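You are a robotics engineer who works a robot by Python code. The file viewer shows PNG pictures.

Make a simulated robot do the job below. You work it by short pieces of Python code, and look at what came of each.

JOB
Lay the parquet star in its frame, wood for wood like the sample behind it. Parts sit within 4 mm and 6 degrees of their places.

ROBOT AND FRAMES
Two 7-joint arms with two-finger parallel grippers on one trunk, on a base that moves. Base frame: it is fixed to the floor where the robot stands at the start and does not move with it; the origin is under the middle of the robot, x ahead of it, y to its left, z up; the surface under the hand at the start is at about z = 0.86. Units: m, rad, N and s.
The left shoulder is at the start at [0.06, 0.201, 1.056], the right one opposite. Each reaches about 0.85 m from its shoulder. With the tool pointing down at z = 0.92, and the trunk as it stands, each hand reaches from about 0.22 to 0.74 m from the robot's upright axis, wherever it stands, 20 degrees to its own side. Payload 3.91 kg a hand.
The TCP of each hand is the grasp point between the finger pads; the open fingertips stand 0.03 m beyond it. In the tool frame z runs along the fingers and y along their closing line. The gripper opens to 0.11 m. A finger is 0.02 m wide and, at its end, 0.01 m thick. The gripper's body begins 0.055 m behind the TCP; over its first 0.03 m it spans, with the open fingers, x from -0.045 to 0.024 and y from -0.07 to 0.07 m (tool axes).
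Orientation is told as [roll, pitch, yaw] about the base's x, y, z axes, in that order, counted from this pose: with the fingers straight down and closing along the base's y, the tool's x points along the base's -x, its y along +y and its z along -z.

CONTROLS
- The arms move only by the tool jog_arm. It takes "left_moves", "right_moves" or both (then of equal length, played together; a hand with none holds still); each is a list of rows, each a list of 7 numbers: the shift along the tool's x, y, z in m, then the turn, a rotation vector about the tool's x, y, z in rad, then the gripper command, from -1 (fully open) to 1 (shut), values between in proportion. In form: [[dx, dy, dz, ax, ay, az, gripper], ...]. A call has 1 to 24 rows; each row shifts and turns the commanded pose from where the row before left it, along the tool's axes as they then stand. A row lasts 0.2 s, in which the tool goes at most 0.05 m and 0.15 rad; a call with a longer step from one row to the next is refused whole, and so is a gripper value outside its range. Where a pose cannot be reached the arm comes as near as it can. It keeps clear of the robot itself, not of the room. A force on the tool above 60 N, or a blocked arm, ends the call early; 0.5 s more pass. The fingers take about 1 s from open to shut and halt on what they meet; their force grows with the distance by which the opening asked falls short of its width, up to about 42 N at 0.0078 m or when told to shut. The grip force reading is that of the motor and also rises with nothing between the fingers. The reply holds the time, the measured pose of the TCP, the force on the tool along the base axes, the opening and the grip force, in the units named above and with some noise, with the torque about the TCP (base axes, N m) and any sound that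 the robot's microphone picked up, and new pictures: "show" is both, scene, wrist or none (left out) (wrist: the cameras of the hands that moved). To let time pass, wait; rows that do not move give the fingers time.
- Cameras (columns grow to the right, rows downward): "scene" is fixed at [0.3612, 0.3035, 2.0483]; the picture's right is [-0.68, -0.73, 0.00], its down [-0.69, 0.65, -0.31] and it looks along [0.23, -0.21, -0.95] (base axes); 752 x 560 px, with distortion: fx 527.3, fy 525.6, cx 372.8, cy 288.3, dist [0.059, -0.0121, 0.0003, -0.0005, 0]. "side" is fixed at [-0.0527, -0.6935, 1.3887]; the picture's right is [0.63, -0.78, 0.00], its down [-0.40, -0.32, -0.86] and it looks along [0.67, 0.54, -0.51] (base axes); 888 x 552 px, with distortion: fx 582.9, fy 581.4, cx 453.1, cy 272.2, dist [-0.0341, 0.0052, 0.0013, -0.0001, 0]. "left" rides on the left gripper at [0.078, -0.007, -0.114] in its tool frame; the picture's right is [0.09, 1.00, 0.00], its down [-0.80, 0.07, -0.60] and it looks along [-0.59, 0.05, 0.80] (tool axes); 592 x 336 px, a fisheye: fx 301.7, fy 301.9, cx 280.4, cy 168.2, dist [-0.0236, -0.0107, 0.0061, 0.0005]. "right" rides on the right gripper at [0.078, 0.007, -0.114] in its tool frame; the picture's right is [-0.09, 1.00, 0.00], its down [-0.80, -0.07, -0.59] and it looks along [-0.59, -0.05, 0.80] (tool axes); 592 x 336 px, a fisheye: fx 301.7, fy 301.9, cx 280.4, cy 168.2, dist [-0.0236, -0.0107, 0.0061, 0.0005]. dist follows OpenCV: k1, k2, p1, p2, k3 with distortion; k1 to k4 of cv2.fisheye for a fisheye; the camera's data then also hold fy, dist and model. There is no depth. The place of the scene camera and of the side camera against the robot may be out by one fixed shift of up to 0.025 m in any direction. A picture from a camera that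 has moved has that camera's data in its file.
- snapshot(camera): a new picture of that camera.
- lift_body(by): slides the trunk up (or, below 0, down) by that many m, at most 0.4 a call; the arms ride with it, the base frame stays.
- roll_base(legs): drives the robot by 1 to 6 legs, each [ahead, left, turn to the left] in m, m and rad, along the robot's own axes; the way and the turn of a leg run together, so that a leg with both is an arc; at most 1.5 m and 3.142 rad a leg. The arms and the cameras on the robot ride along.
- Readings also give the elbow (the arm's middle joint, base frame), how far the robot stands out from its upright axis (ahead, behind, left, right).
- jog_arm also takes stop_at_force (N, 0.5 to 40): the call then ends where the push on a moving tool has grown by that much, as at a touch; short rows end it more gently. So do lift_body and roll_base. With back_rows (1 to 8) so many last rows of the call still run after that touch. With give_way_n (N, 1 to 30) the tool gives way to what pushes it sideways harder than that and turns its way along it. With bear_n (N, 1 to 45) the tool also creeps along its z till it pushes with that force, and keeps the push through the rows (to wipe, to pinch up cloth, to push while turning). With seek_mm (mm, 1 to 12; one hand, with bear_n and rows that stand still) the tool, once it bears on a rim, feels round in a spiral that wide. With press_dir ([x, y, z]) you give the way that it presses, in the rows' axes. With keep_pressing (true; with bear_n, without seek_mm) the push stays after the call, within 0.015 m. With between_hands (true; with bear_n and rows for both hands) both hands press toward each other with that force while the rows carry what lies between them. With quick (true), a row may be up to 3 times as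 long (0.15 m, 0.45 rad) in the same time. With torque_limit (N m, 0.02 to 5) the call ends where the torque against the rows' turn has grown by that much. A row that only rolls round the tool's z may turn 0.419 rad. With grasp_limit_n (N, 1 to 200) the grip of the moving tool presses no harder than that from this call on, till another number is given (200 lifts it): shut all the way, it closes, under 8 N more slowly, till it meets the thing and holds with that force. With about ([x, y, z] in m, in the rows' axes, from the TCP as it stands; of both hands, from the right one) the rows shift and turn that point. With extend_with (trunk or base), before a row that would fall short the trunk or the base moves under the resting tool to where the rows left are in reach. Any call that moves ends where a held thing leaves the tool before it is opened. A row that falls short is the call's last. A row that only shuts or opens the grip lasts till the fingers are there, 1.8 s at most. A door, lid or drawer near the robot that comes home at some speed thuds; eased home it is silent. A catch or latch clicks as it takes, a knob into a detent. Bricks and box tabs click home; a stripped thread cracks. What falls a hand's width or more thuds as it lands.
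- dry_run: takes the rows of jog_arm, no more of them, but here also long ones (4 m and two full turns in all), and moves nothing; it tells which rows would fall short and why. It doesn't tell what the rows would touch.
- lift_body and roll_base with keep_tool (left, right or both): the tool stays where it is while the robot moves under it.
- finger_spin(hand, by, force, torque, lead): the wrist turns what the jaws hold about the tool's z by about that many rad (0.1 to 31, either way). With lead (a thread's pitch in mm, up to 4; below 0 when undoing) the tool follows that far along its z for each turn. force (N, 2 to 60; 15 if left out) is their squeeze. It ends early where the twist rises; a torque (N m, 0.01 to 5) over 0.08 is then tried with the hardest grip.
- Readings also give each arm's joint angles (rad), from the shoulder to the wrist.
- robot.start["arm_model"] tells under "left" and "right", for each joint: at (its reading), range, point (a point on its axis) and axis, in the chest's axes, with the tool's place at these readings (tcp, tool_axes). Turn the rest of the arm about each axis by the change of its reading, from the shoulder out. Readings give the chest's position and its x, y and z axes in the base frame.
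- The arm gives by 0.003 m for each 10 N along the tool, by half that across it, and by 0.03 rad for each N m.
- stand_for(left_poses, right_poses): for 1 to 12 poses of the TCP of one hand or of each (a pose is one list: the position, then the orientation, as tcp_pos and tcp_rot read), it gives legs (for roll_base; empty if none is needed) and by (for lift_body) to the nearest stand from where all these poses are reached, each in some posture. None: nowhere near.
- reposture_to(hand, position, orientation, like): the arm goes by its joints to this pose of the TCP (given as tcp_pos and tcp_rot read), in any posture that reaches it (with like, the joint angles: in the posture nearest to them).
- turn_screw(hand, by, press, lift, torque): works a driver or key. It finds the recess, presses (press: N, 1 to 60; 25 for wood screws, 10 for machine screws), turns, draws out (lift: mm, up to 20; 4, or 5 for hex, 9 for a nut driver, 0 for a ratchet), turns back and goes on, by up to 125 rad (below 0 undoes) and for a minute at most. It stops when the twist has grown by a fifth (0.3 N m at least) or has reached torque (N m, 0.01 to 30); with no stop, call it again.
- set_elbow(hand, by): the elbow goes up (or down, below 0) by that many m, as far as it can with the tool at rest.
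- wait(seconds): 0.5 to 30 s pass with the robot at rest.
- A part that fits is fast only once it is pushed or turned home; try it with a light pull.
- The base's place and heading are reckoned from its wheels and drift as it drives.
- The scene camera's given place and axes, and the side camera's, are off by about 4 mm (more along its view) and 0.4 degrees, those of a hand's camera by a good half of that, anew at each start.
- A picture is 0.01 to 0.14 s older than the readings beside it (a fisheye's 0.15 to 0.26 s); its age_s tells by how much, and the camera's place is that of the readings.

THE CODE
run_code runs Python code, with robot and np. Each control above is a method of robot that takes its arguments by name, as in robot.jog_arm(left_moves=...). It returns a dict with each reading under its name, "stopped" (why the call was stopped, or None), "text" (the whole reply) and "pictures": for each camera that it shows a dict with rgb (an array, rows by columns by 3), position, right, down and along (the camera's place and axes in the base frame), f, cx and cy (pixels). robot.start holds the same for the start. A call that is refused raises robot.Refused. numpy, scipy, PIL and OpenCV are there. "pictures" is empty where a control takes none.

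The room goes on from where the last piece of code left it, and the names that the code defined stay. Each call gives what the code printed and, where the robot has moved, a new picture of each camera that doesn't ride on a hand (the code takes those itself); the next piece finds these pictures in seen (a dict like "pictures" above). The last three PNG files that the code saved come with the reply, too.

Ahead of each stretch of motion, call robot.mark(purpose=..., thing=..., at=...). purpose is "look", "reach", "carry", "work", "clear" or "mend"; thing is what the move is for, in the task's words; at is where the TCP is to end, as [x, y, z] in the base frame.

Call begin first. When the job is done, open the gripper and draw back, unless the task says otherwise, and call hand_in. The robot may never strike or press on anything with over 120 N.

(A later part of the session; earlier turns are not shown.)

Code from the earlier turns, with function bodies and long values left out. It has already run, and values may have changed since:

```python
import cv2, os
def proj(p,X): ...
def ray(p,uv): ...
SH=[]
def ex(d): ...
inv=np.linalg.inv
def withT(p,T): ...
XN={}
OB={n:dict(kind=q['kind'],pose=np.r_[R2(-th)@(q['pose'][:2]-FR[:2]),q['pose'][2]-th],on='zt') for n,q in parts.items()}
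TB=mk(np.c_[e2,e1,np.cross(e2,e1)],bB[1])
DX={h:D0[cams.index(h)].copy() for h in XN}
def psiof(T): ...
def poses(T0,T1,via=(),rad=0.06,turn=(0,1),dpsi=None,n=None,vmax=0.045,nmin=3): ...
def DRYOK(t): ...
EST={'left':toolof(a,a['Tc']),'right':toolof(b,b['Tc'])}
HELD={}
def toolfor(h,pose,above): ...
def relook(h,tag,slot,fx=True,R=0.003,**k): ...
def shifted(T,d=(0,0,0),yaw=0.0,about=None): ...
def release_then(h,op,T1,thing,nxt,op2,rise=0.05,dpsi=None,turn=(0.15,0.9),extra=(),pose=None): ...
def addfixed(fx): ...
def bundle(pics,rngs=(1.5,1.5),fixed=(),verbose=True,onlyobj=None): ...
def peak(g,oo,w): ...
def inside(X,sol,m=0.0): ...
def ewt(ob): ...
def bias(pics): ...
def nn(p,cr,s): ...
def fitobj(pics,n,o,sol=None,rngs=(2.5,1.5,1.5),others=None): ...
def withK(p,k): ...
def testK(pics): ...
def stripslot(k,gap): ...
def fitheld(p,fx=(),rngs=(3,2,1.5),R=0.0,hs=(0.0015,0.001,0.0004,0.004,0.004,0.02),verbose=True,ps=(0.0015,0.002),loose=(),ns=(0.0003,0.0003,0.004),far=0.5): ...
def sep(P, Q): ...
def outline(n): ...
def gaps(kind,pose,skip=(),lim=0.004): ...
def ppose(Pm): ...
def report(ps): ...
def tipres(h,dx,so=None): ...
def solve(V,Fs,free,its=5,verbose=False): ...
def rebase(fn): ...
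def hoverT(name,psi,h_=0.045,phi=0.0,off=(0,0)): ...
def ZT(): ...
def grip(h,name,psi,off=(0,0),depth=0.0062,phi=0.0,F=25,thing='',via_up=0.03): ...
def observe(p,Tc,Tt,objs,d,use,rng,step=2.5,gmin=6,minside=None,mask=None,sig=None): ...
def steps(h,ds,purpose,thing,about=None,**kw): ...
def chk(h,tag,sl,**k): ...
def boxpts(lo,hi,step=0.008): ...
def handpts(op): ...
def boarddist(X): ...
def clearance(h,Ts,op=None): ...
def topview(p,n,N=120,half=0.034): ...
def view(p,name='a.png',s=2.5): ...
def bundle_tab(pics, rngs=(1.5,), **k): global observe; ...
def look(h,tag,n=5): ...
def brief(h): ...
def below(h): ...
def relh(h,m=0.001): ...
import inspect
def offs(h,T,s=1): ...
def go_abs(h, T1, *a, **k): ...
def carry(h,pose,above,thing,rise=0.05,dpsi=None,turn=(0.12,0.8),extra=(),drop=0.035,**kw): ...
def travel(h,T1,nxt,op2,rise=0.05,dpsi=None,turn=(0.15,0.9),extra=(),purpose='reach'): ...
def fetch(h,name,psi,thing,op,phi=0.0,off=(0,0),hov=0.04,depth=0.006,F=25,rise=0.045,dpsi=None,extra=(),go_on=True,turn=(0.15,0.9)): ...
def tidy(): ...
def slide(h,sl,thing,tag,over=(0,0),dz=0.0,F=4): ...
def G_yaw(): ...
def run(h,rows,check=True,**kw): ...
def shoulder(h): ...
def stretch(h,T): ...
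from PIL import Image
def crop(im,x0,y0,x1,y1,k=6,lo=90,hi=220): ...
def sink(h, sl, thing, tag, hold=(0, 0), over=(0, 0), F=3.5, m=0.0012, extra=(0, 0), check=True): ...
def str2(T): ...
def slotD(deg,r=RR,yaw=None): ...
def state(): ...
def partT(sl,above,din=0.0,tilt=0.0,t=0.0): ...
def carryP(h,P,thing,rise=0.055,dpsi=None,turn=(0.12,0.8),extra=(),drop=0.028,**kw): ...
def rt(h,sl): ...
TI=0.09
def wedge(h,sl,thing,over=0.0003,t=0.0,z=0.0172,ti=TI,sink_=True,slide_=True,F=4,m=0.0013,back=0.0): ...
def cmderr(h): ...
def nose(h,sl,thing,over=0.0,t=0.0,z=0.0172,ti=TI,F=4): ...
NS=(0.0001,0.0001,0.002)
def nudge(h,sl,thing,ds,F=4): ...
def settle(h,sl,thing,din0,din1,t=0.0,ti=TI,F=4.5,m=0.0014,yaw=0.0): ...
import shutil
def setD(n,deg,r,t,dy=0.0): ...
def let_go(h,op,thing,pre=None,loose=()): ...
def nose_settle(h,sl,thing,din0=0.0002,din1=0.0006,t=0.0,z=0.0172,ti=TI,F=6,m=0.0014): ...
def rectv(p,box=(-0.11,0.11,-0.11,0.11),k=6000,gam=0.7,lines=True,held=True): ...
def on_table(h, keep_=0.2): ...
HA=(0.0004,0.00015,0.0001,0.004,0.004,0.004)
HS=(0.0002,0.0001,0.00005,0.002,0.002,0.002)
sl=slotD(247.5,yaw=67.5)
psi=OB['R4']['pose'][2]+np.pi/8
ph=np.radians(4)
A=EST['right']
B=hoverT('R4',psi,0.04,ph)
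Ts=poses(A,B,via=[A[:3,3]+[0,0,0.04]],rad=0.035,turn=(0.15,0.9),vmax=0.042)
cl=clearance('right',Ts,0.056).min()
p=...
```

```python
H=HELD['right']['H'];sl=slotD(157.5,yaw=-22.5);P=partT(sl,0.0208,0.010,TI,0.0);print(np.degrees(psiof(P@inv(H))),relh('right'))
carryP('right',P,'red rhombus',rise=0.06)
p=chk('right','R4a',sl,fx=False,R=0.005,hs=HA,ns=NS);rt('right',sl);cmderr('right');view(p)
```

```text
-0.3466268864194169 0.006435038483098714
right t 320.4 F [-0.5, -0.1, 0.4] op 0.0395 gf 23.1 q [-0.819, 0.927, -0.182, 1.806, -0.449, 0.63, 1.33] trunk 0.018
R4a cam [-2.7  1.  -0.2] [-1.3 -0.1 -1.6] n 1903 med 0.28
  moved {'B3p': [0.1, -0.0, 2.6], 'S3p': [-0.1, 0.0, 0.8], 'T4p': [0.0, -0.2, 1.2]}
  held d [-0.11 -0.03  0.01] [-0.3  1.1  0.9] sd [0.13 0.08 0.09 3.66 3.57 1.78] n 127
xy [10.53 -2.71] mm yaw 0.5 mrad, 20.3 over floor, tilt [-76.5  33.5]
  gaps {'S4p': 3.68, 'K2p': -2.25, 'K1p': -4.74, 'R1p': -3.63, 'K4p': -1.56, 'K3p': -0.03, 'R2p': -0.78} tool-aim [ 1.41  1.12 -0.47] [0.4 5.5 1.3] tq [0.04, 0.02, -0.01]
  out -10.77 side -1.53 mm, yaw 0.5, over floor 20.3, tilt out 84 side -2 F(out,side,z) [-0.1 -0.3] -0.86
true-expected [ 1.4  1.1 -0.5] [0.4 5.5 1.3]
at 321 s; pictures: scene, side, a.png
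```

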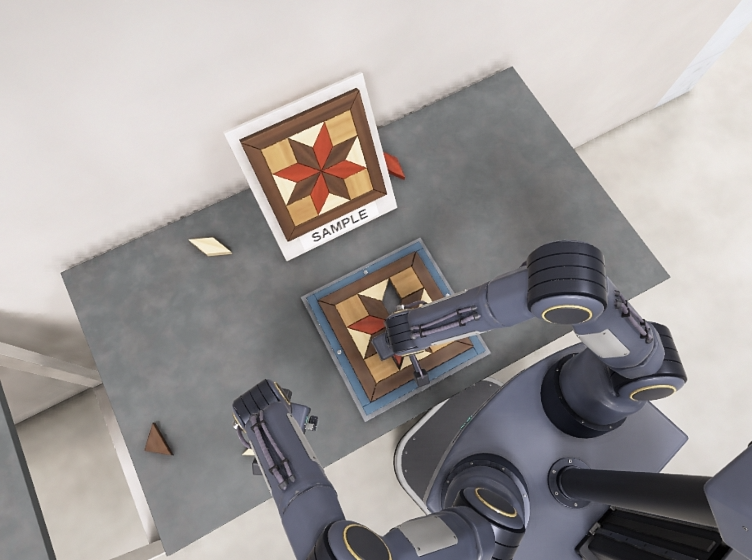

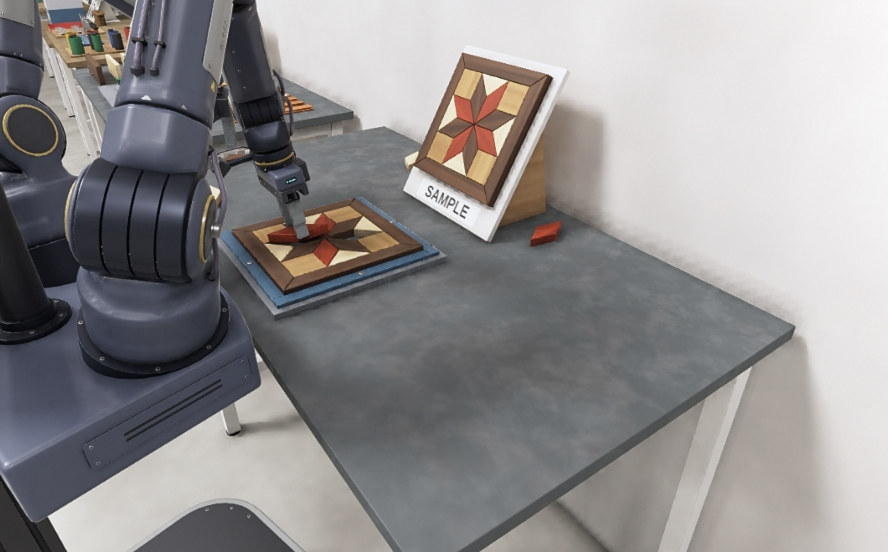

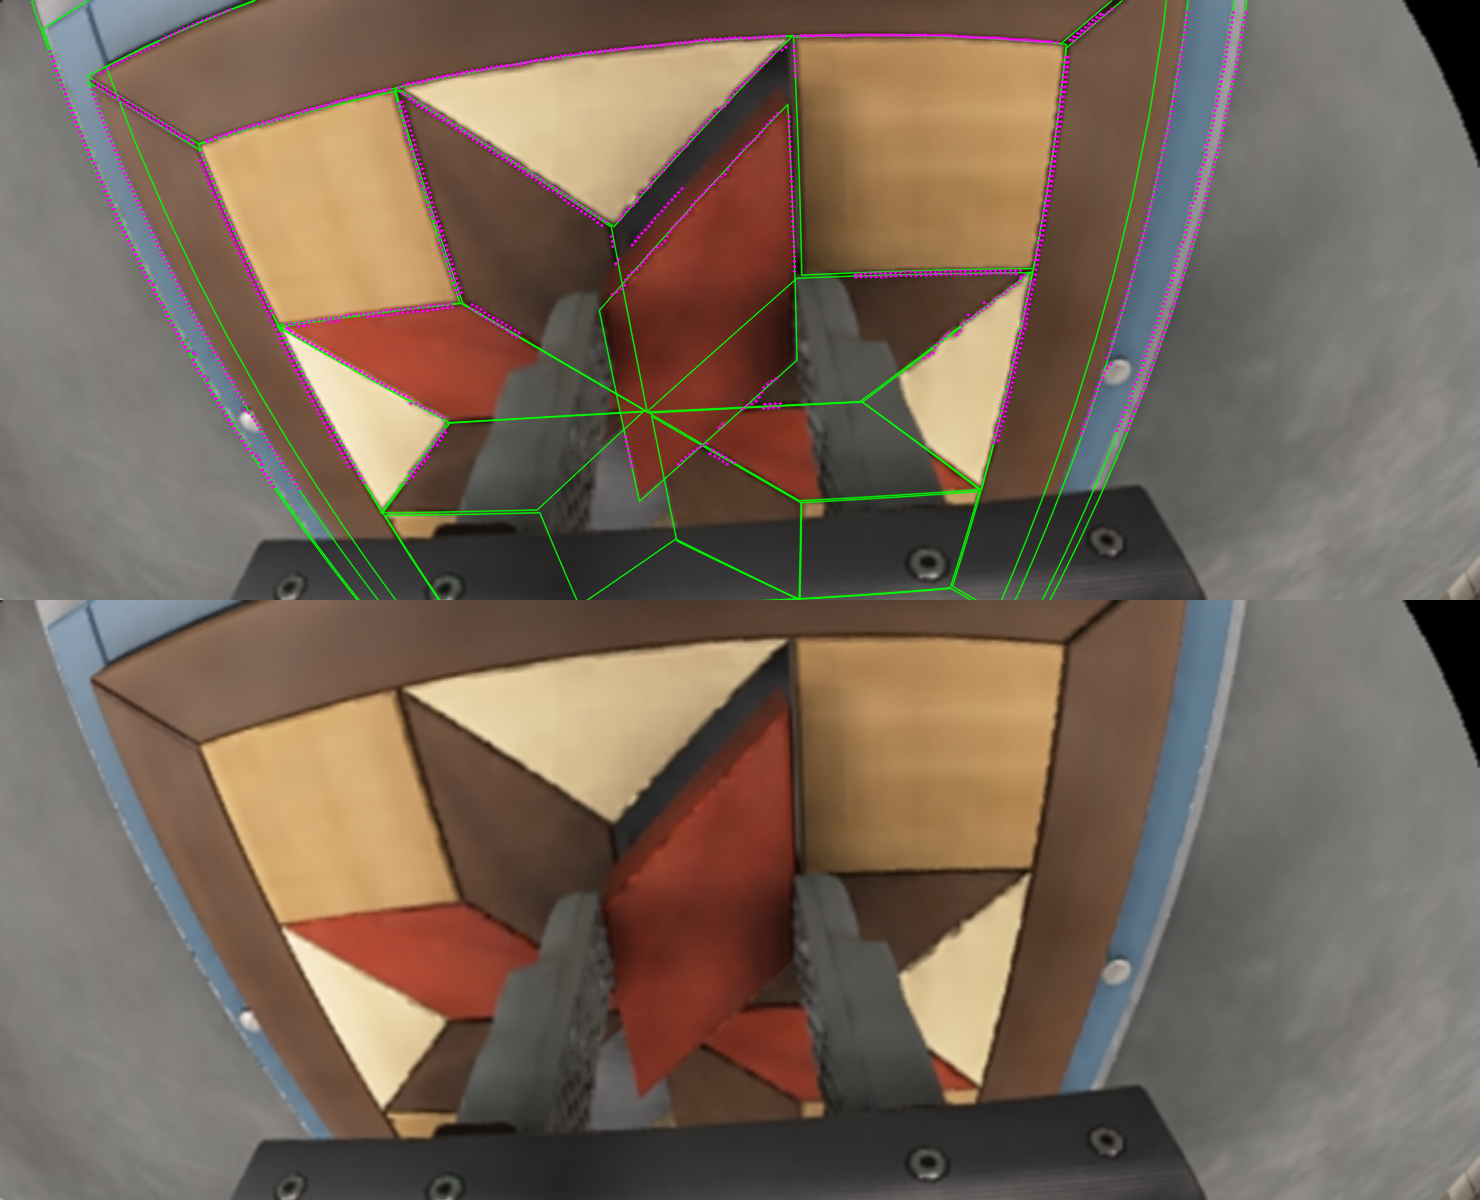

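```python
nose('right',sl,'red rhombus',over=-0.0001,t=0.0001,z=0.0175)
p=chk('right','R4b',sl,fx=False,hs=HS,ns=NS,loose=['T4p']);rt('right',sl);view(p)
```

```text
right t 322.1 F [2.7, -0.6, 0.5] op 0.0395 gf 23.5 q [-0.859, 0.932, -0.197, 1.831, -0.454, 0.606, 1.37] trunk 0.018
R4b cam [-1.6  0.8 -0. ] [0.7 1.1 1.3] n 1749 med 0.23
  moved {'T4p': [0.0, -1.2, -0.4]}
  held d [-0.04 -0.04  0.  ] [-0.2  0.2 -0.7] sd [0.11 0.06 0.05 1.93 1.92 1.39] n 113
xy [ 0.84 -1.39] mm yaw -1.2 mrad, 18.3 over floor, tilt [-91.8  28.9]
  gaps {'B3p': 1.22, 'S4p': 2.23, 'K2p': 3.74, 'K1p': 1.19, 'R1p': 2.4, 'T4p': 0.47, 'K4p': -0.4, 'K3p': 1.22, 'R2p': 0.54} tool-aim [ 0.38 -1.43  0.78] [ 5.5 -9.  -1.1] tq [-0.01, -0.12, -0.1]
  out -1.31 side 0.96 mm, yaw -1.2, over floor 18.3, tilt out 96 side 8 F(out,side,z) [-2.6 -1. ] -0.02
at 323 s; pictures: scene, side, a.png
```

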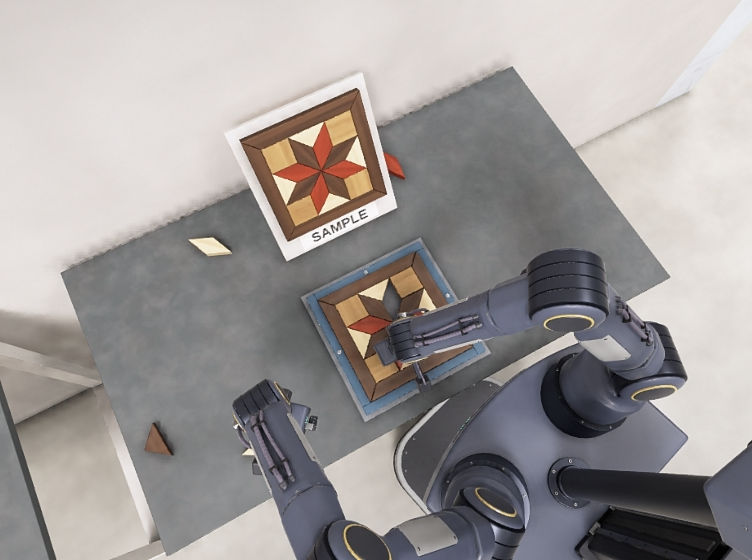

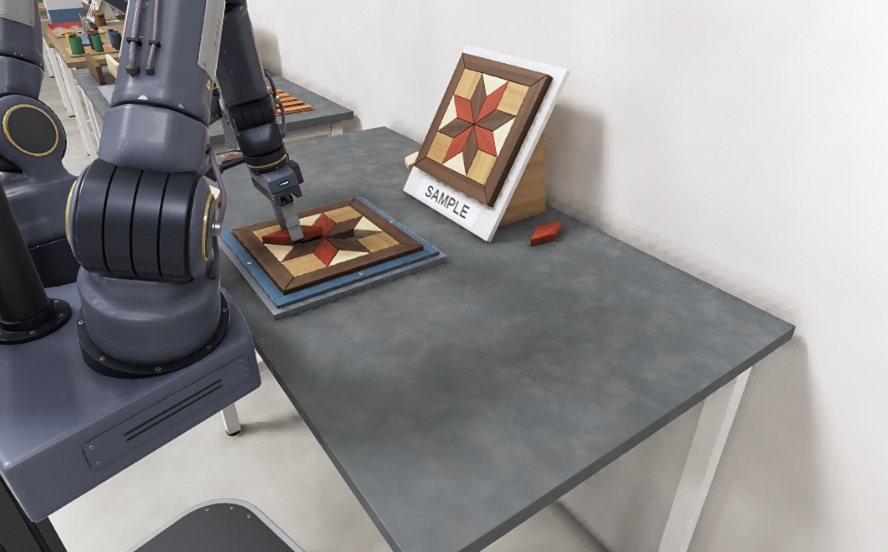

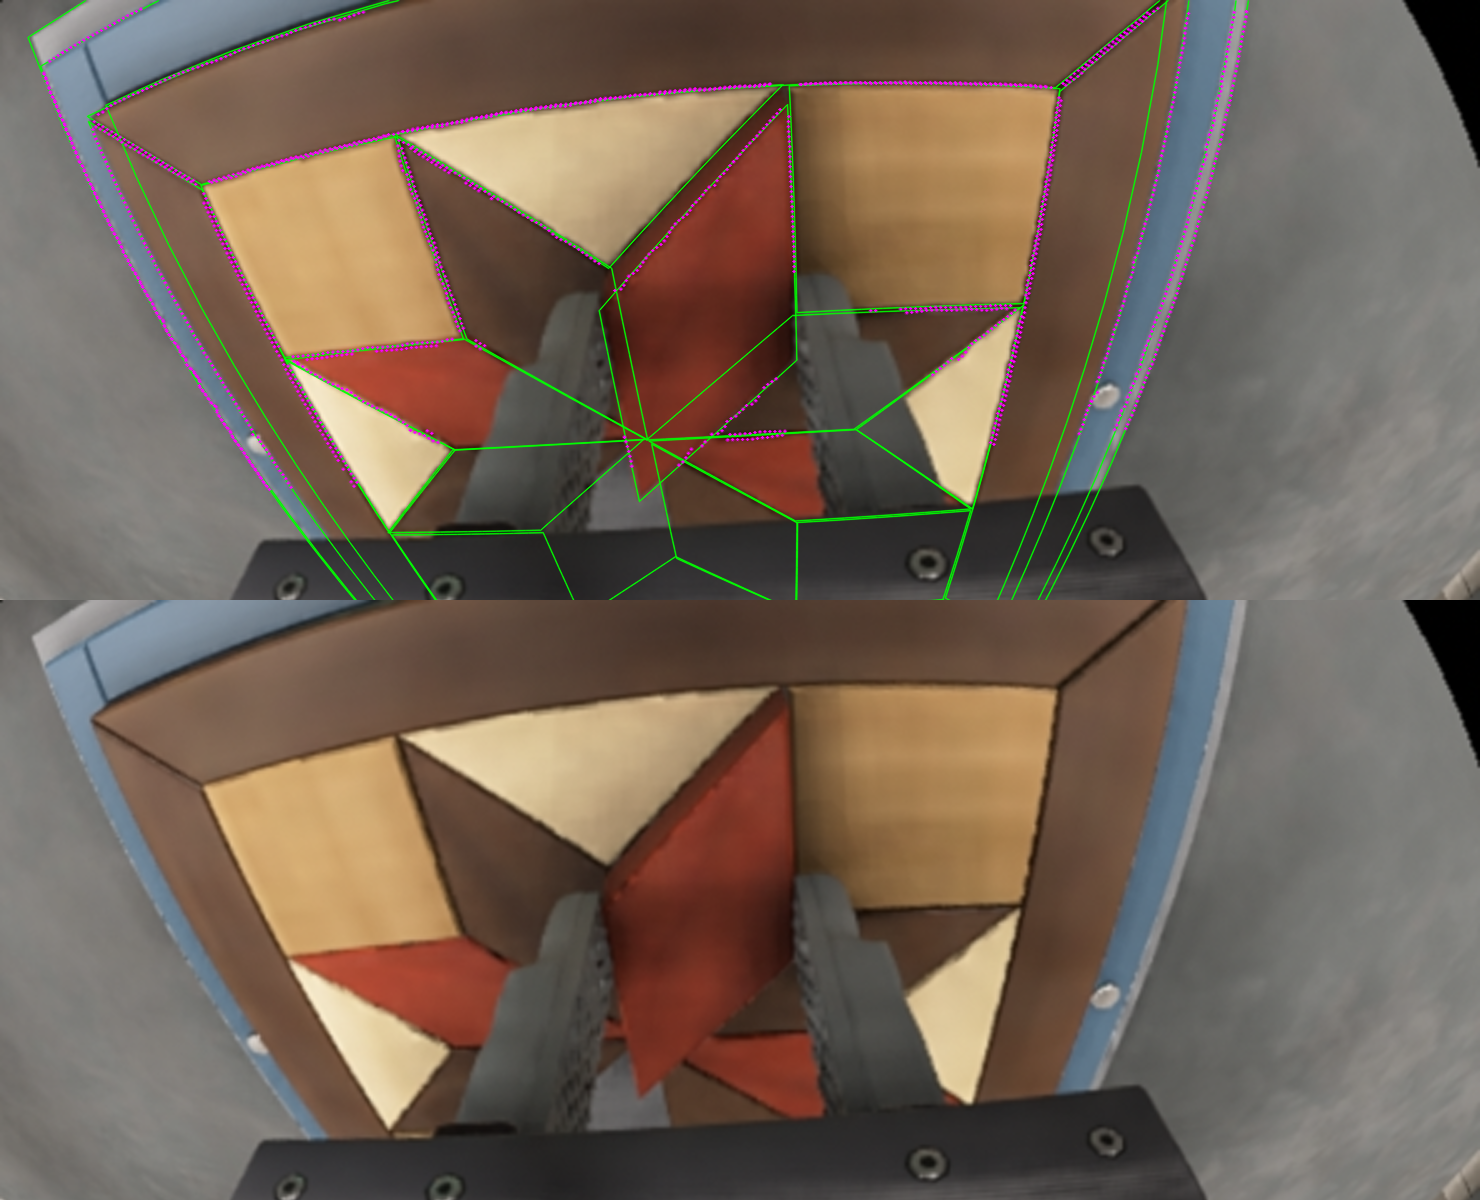

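```python
steps('right',[(0.5,0.8,-0.4),(0.7,1.6,-0.9)],'carry','red rhombus',stop_at_force=4)
p=chk('right','R4c',sl,fx=False,hs=HS,ns=NS);rt('right',sl);Image.fromarray(rectv(p,(-0.11,0.03,-0.06,0.08),7000)).save('a.png')
```

```text
right t 323.4 F [2.4, -1.4, 1.5] op 0.0395 gf 23.2 q [-0.859, 0.935, -0.195, 1.827, -0.454, 0.607, 1.368] trunk 0.018
R4c cam [-1.2 -1.9  0.3] [-1.1 -1.1  1.2] n 1738 med 0.23
  held d [-0.1  -0.03 -0.01] [-0.  -0.2 -0.5] sd [0.11 0.06 0.05 1.93 1.93 1.41] n 113
xy [ 1.08 -0.73] mm yaw 0.8 mrad, 17.6 over floor, tilt [-88.7  29.6]
  gaps {'B3p': 1.37, 'S4p': 1.65, 'K2p': 3.01, 'K1p': 0.41, 'R1p': 1.73, 'T4p': 1.08, 'K4p': 0.2, 'K3p': 1.97, 'R2p': 1.21} tool-aim [-0.43 -0.89  0.15] [-0.9  3.4  1.3] tq [-0.06, -0.05, -0.02]
  out -1.28 side 0.26 mm, yaw 0.8, over floor 17.6, tilt out 93 side 7 F(out,side,z) [-2.3 -0.4] 0.24
at 324 s; pictures: scene, side, a.png
```

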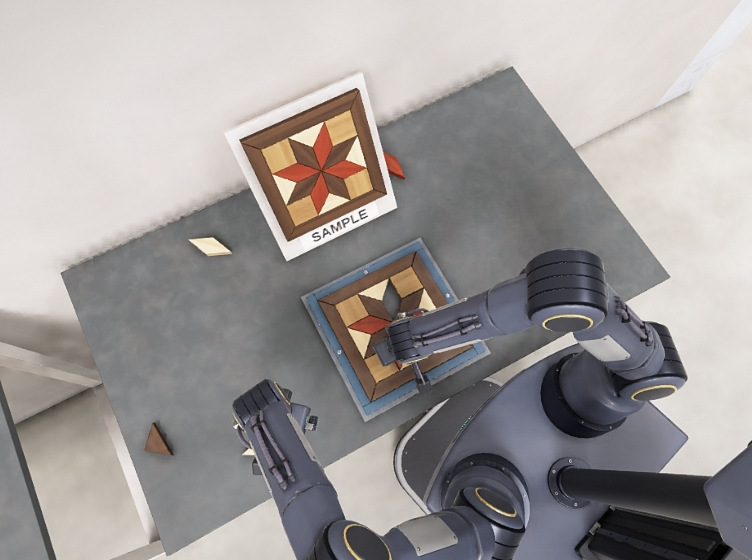

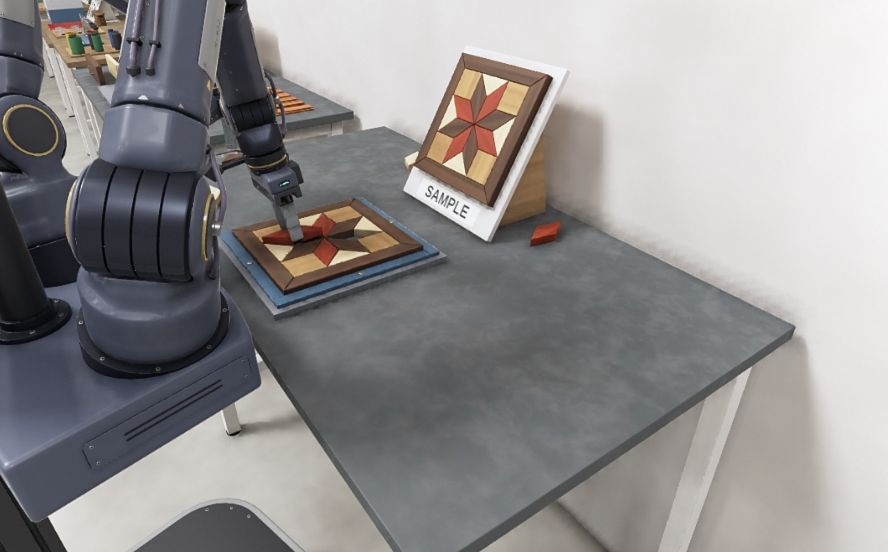

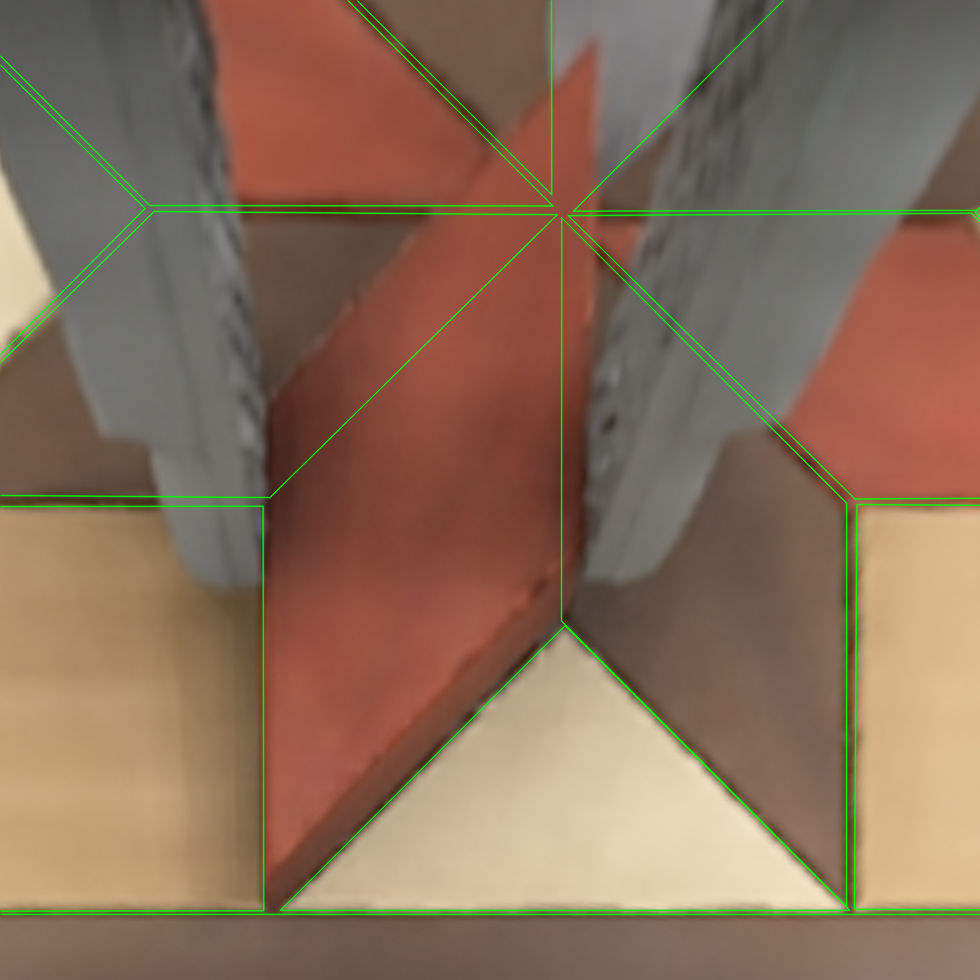

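```python
settle('right',sl,'red rhombus',0.0013,0.0021,t=0.0001,F=5)
p=chk('right','R4d',sl,fx=False,hs=HS,ns=NS);rt('right',sl);print(relh('right'));view(p)
```

```text
right t 325.6 F [-0.1, 0.6, -0.6] op 0.0395 gf 23.9 q [-0.745, 0.946, -0.127, 1.798, -0.408, 0.616, 1.276] trunk 0.018
R4d cam [-1.5  0.  -2.2] [1.5 1.2 0.3] n 1738 med 0.24
  held d [ 0.1   0.01 -0.  ] [-0.1 -0.7 -0.5] sd [0.11 0.06 0.05 1.93 1.92 1.38] n 116
xy [ 1.49 -0.45] mm yaw -0.3 mrad, 7.1 over floor, tilt [-3.4  2.2]
  gaps {'B3p': 1.76, 'S4p': 1.4, 'K2p': 2.58, 'K1p': -0.02, 'R1p': 1.3, 'T4p': 1.62, 'K4p': 0.46, 'K3p': 2.19, 'R2p': 1.4} tool-aim [-0.43  0.53  0.23] [-2.3 -2.7 -0.8] tq [-0.02, -0.02, 0.01]
  out -1.55 side -0.15 mm, yaw -0.3, over floor 7.1, tilt out 4 side -1 F(out,side,z) [0.3 0. ] -0.57
0.0064340050056443734
at 326 s; pictures: scene, side, a.png
```

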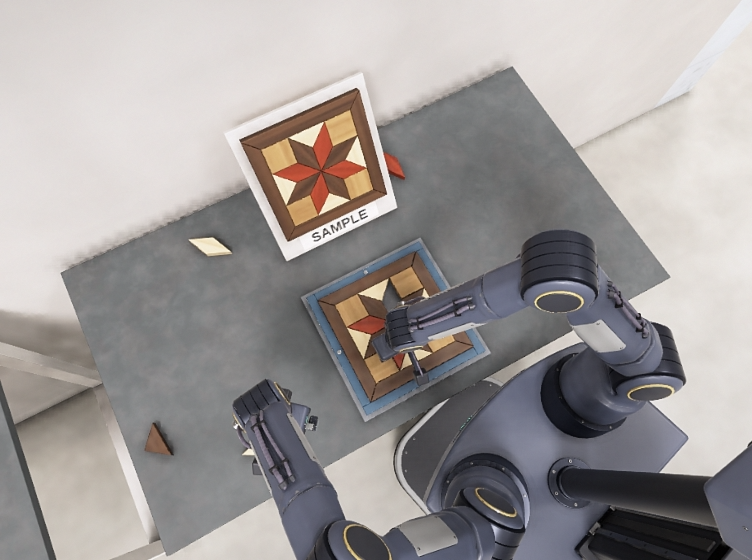

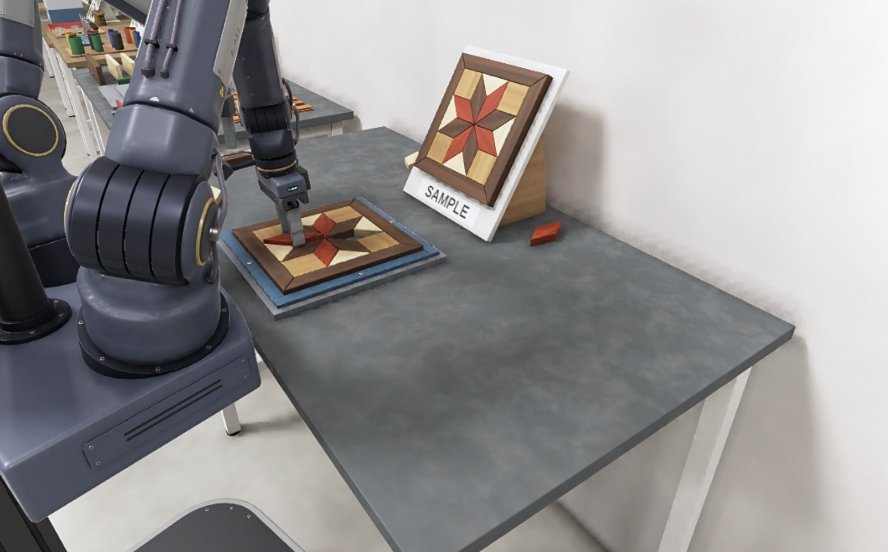

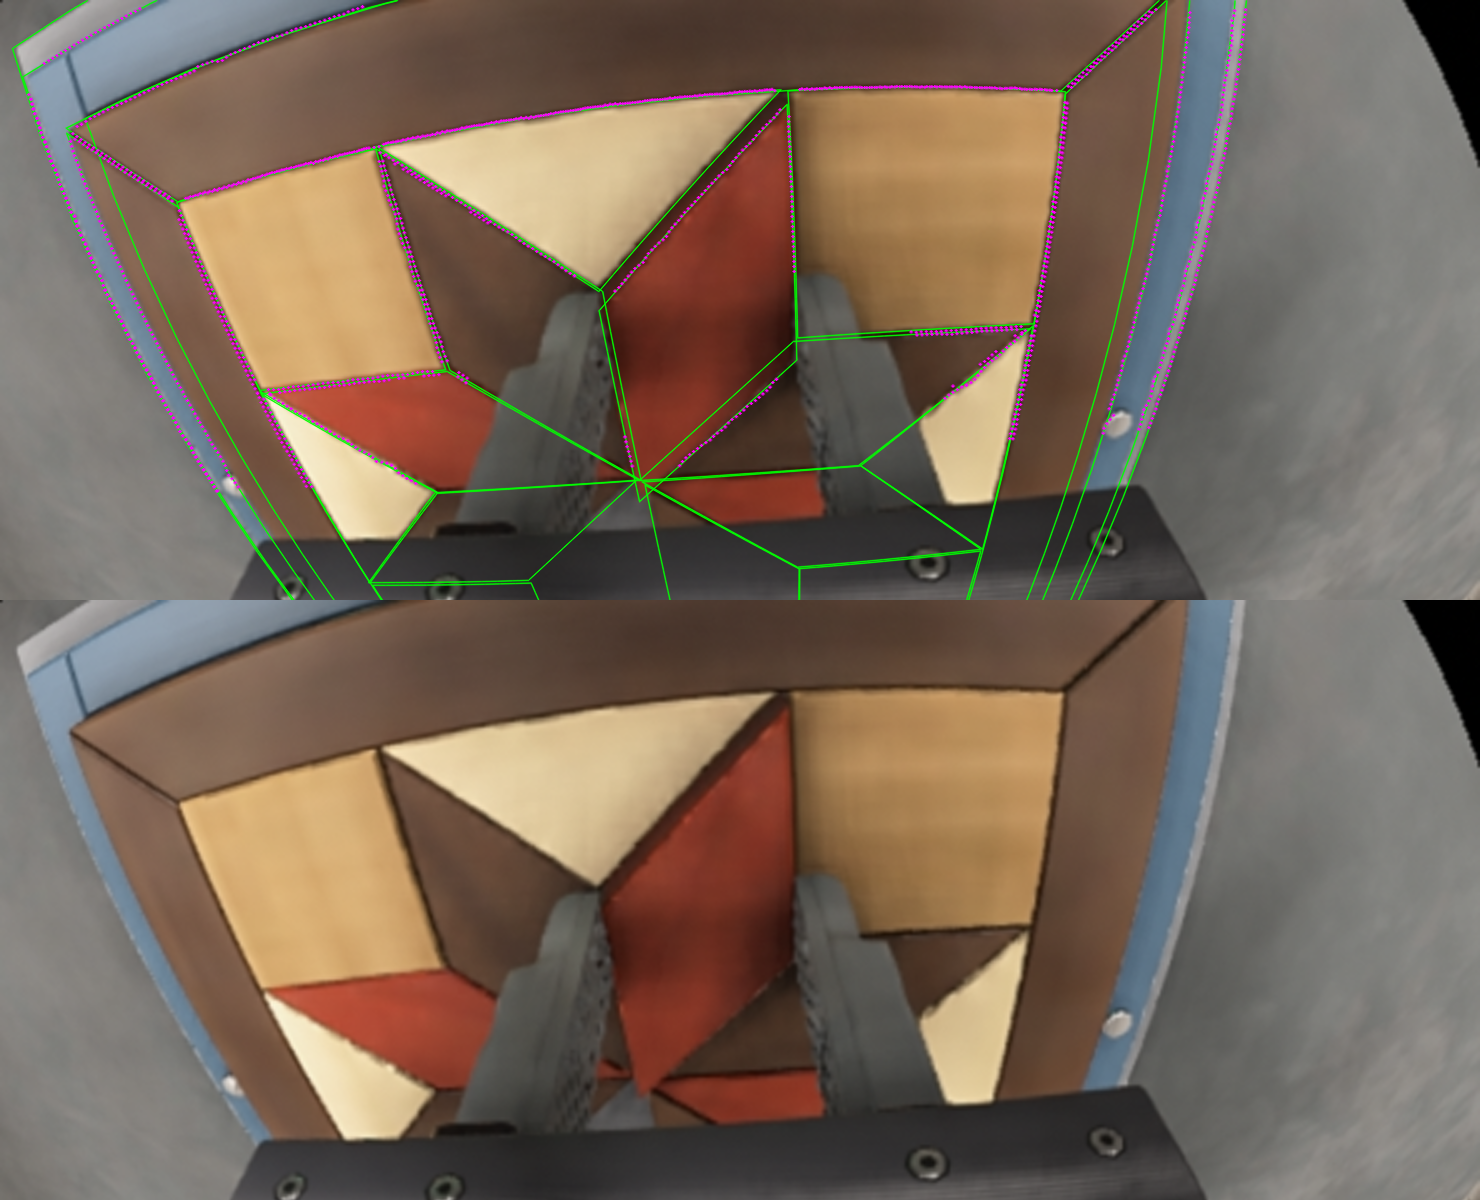

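```python
p=let_go('right',0.049,'red rhombus',pre=(-0.6,0.2,-0.5),loose=['T4p','S4p']);state();view(p);shutil.copy('a.png','c.png')
def boardlines(q,k=2):
    im=cv2.resize(np.clip(q['rgb'],0,255).astype(np.uint8),None,fx=k,fy=k,interpolation=cv2.INTER_CUBIC);cam=withT(q,q['Tc']) if 'Tc' in q else q
    for z in (0.0,-0.014):
        for y in (0.0,):
            X=np.c_[np.linspace(0,0.34,60),np.full(60,y),np.full(60,z)]@TB[:3,:3].T+TB[:3,3]
            for u,v in proj(cam,X):
                if np.isfinite(u): cv2.circle(im,(int(round((u+0.5)*k-0.5)),int(round((v+0.5)*k-0.5))),1,(255,0,0) if z==0 else (0,0,255),-1)
    return im
qs=[[s for s in SH if s['tag']==t][-1] for t in ('hovK3','gripK3','hovR2')]
Image.fromarray(np.vstack([boardlines(q) for q in qs[:2]])).save('a.png')
```

```text
right t 327.2 F [0.1, 0.5, -1.2] op 0.0488 gf 0.1 q [-0.749, 0.948, -0.127, 1.796, -0.407, 0.618, 1.279] trunk 0.018
relR4p cam [0.3 1.  0.1] [-1.9  0.2 -0.4] n 1926 med 0.29
  moved {'S4p': [0.0, -0.3, -13.5], 'T4p': [0.0, 0.2, -0.0], 'R2p': [0.1, -0.0, 0.1], 'R4p': [-0.2, -0.0, -1.7]}
S2p 71.55 -70.84 yaw 2.8 {'B4p': 0.69, 'B1p': 0.13, 'T2p': 1.67, 'T1p': 2.49, 'K3p': 1.86}
S4p -71.16 71.06 yaw -13.2 {'B3p': 0.08, 'B2p': 0.23, 'T3p': 1.3, 'K1p': 1.49, 'T4p': 2.38, 'R4p': 0.56}
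S3p -71.18 -71.11 yaw -4.2 {'B4p': 0.21, 'B3p': 0.4, 'T1p': 1.33, 'T4p': 0.92, 'K4p': 1.25, 'R2p': 1.18}
S1p 71.64 71.15 yaw -1.7 {'B2p': 1.02, 'B1p': -0.1, 'T2p': 1.07, 'T3p': 2.05, 'K2p': 0.11, 'R1p': 1.27}
T2p 79.74 0.63 yaw -7.7 {'B1p': 0.15, 'S2p': 1.67, 'S1p': 1.07, 'K2p': 0.06}
T1p -0.38 -79.52 yaw -1.7 {'B4p': 0.56, 'S2p': 2.49, 'S3p': 1.33, 'K3p': 0.07, 'R2p': -0.29}
T3p 0.19 79.61 yaw 5.3 {'B2p': 0.96, 'S4p': 1.3, 'S1p': 2.05, 'K1p': 0.28, 'R1p': 0.71}
K2p slot 22.5 r 55.80 t 0.35 yaw 1.0 {'B1p': -0.02, 'S1p': 0.11, 'T2p': 0.06, 'K1p': 2.7, 'R1p': 0.91, 'K4p': 1.4, 'K3p': 3.88, 'R2p': 2.82, 'R4p': 3.1}
K1p slot 112.5 r 53.84 t -0.20 yaw -7.8 {'B2p': 1.65, 'S4p': 1.49, 'T3p': 0.28, 'K2p': 2.7, 'R1p': 0.69, 'K4p': 0.86, 'K3p': 1.43, 'R2p': 1.2, 'R4p': 0.64}
R1p slot 67.5 r 54.46 t -0.24 yaw -1.1 {'B2p': 1.74, 'S1p': 1.27, 'T3p': 0.71, 'K2p': 0.91, 'K1p': 0.69, 'K4p': 1.65, 'K3p': 2.6, 'R2p': 1.19, 'R4p': 1.89}
T4p -79.66 -0.50 yaw 0.4 {'B3p': 0.51, 'S4p': 2.38, 'S3p': 0.92, 'K4p': 0.21, 'R4p': 1.06}
K4p slot -157.5 r 54.20 t -0.27 yaw -0.2 {'B3p': 1.21, 'S3p': 1.25, 'K2p': 1.4, 'K1p': 0.86, 'R1p': 1.65, 'T4p': 0.21, 'K3p': 1.87, 'R2p': 1.03, 'R4p': 0.55}
K3p slot -67.5 r 54.90 t -0.70 yaw 1.8 {'B4p': 0.39, 'S2p': 1.86, 'T1p': 0.07, 'K2p': 3.88, 'K1p': 1.43, 'R1p': 2.6, 'K4p': 1.87, 'R2p': 0.15, 'R4p': 2.27}
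R2p slot -112.5 r 54.44 t 0.30 yaw 6.9 {'B4p': 0.63, 'S3p': 1.18, 'T1p': -0.29, 'K2p': 2.82, 'K1p': 1.2, 'R1p': 1.19, 'K4p': 1.03, 'K3p': 0.15, 'R4p': 1.57}
R4p slot 157.5 r 54.52 t -0.01 yaw -2.0 {'B3p': 1.02, 'S4p': 0.56, 'K2p': 3.1, 'K1p': 0.64, 'R1p': 1.89, 'T4p': 1.06, 'K4p': 0.55, 'K3p': 2.27, 'R2p': 1.57}
at 328 s; pictures: scene, side, c.png, a.png
```

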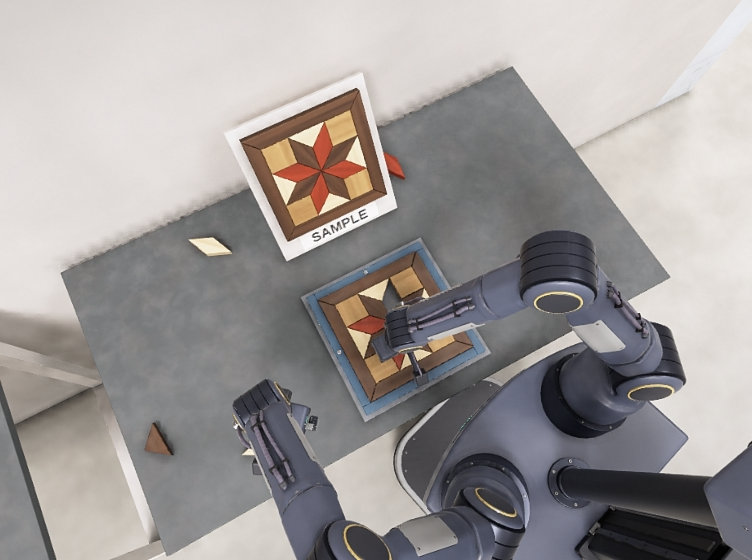

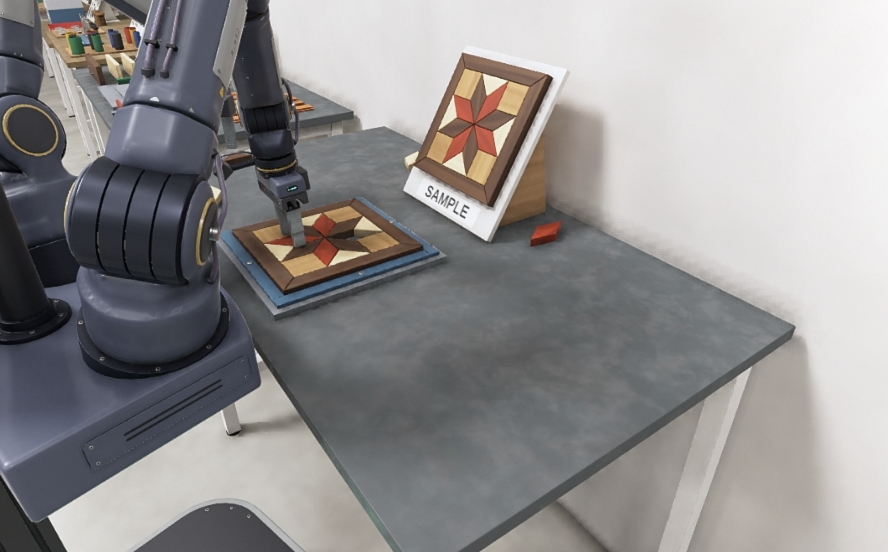

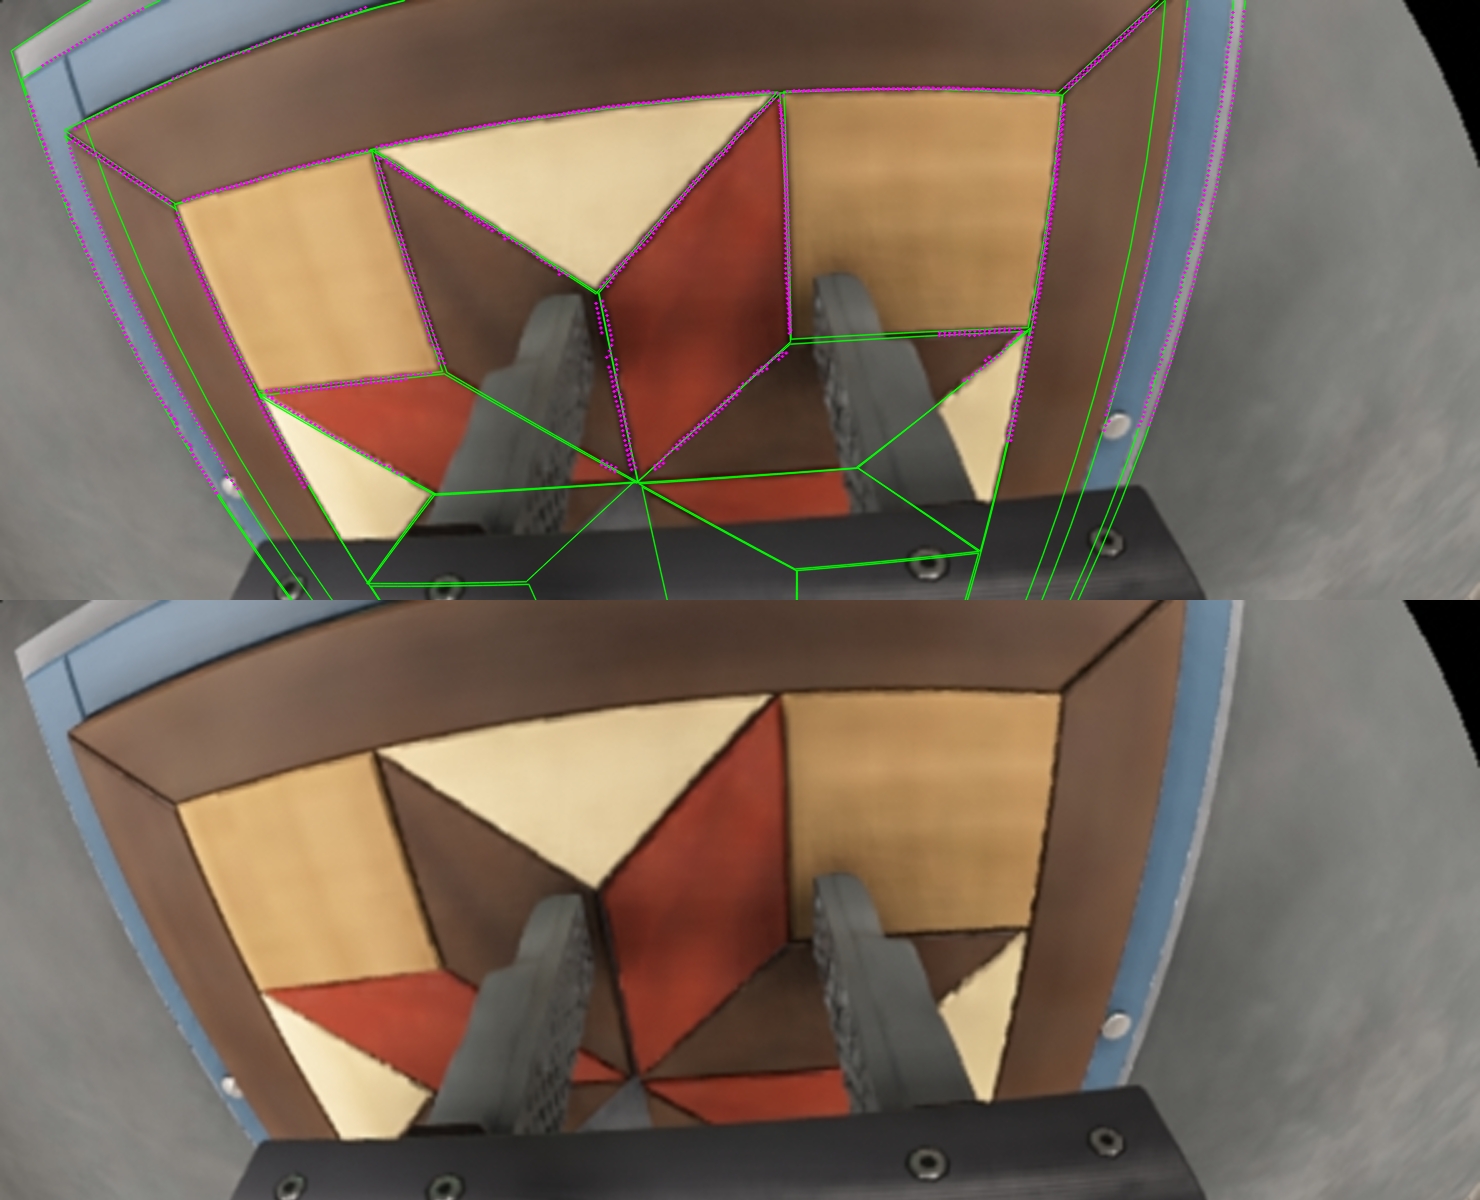

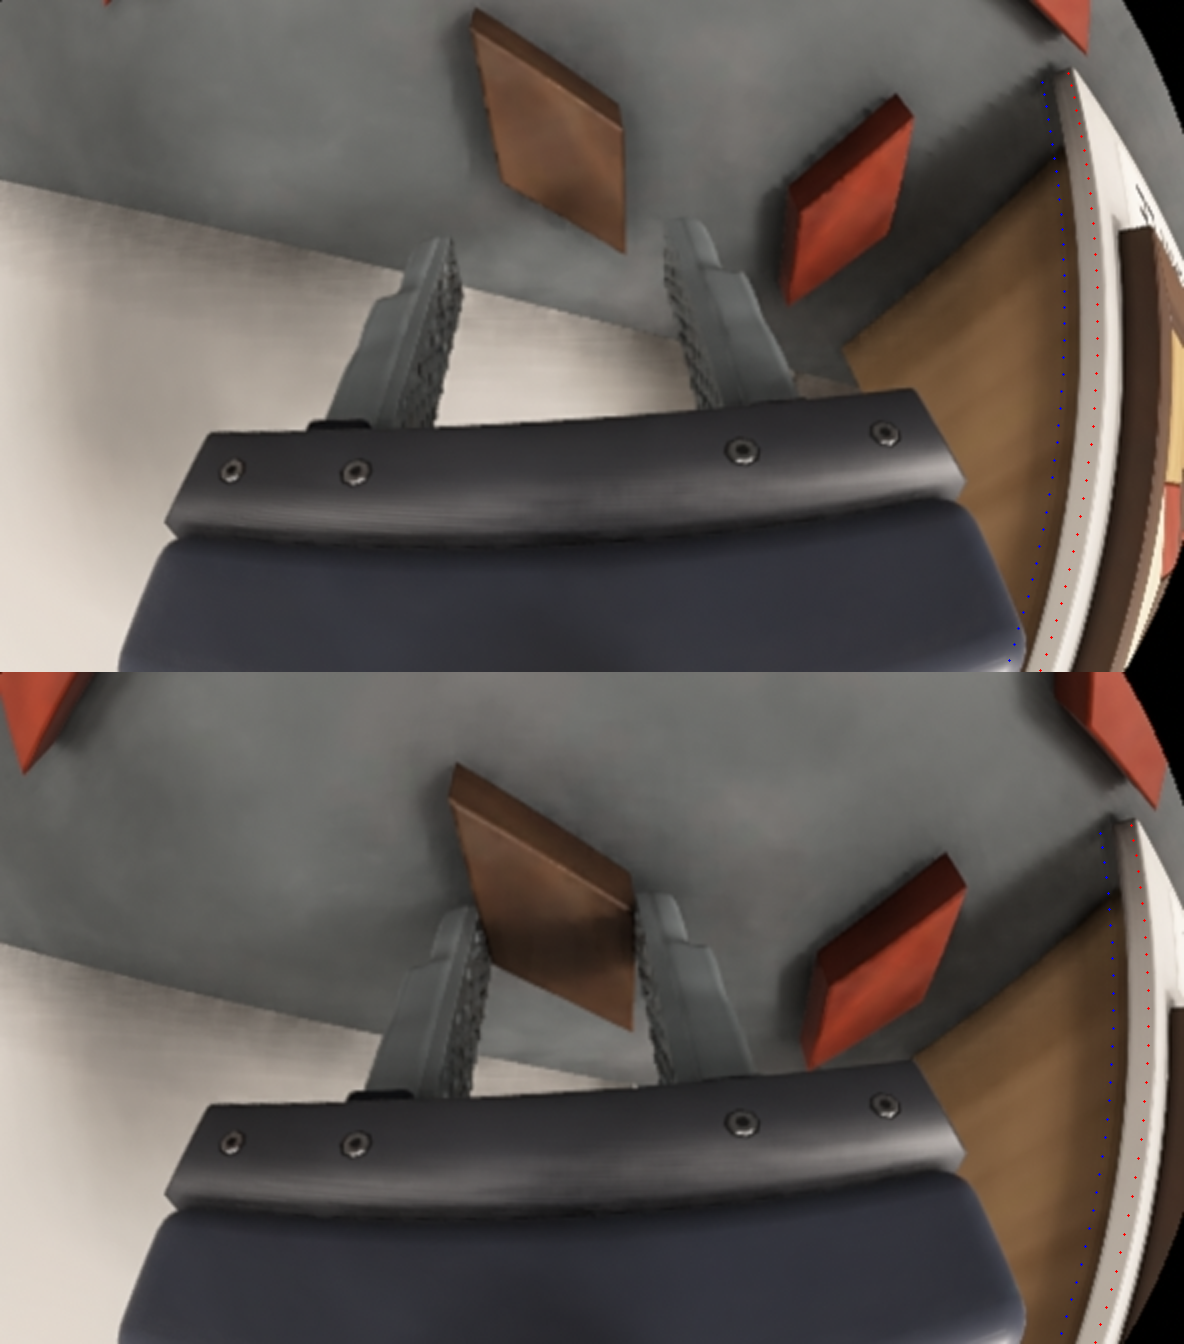

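```python
q=qs[0];Tc=XN['right']@ex(DX['right']);cam=withT(q,Tc)
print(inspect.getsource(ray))
for name,(u,v) in dict(railL=(207,434),railR=(913,389),railL2=(166,522),railR2=(965,480),blueL=(170,545),blueR=(960,503),blueL2=(119,660),blueR2=(1025,640)).items():
    d=np.array(ray(cam,(u+0.5)/2-0.5,(v+0.5)/2-0.5)).ravel()[-3:];o=Tc[:3,3]
    print(name,[(o+d*(x-o[0])/d[0]).round(4).tolist() for x in (0.021,0.024)])
```

```text
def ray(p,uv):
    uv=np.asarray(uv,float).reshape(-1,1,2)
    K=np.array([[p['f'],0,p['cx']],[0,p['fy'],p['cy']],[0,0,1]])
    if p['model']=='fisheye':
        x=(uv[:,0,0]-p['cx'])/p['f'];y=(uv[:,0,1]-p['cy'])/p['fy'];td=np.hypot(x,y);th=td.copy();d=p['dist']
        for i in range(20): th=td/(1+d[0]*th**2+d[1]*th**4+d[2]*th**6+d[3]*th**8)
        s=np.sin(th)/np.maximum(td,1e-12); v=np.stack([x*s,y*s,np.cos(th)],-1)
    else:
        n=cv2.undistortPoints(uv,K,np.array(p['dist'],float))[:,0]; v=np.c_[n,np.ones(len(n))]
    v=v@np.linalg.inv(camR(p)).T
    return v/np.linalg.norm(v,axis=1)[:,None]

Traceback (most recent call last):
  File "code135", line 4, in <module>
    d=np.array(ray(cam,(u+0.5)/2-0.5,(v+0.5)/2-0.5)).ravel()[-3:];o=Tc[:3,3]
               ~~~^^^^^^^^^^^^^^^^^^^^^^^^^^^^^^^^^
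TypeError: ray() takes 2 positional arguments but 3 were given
at 328 s; pictures: none, as the robot has not moved
```

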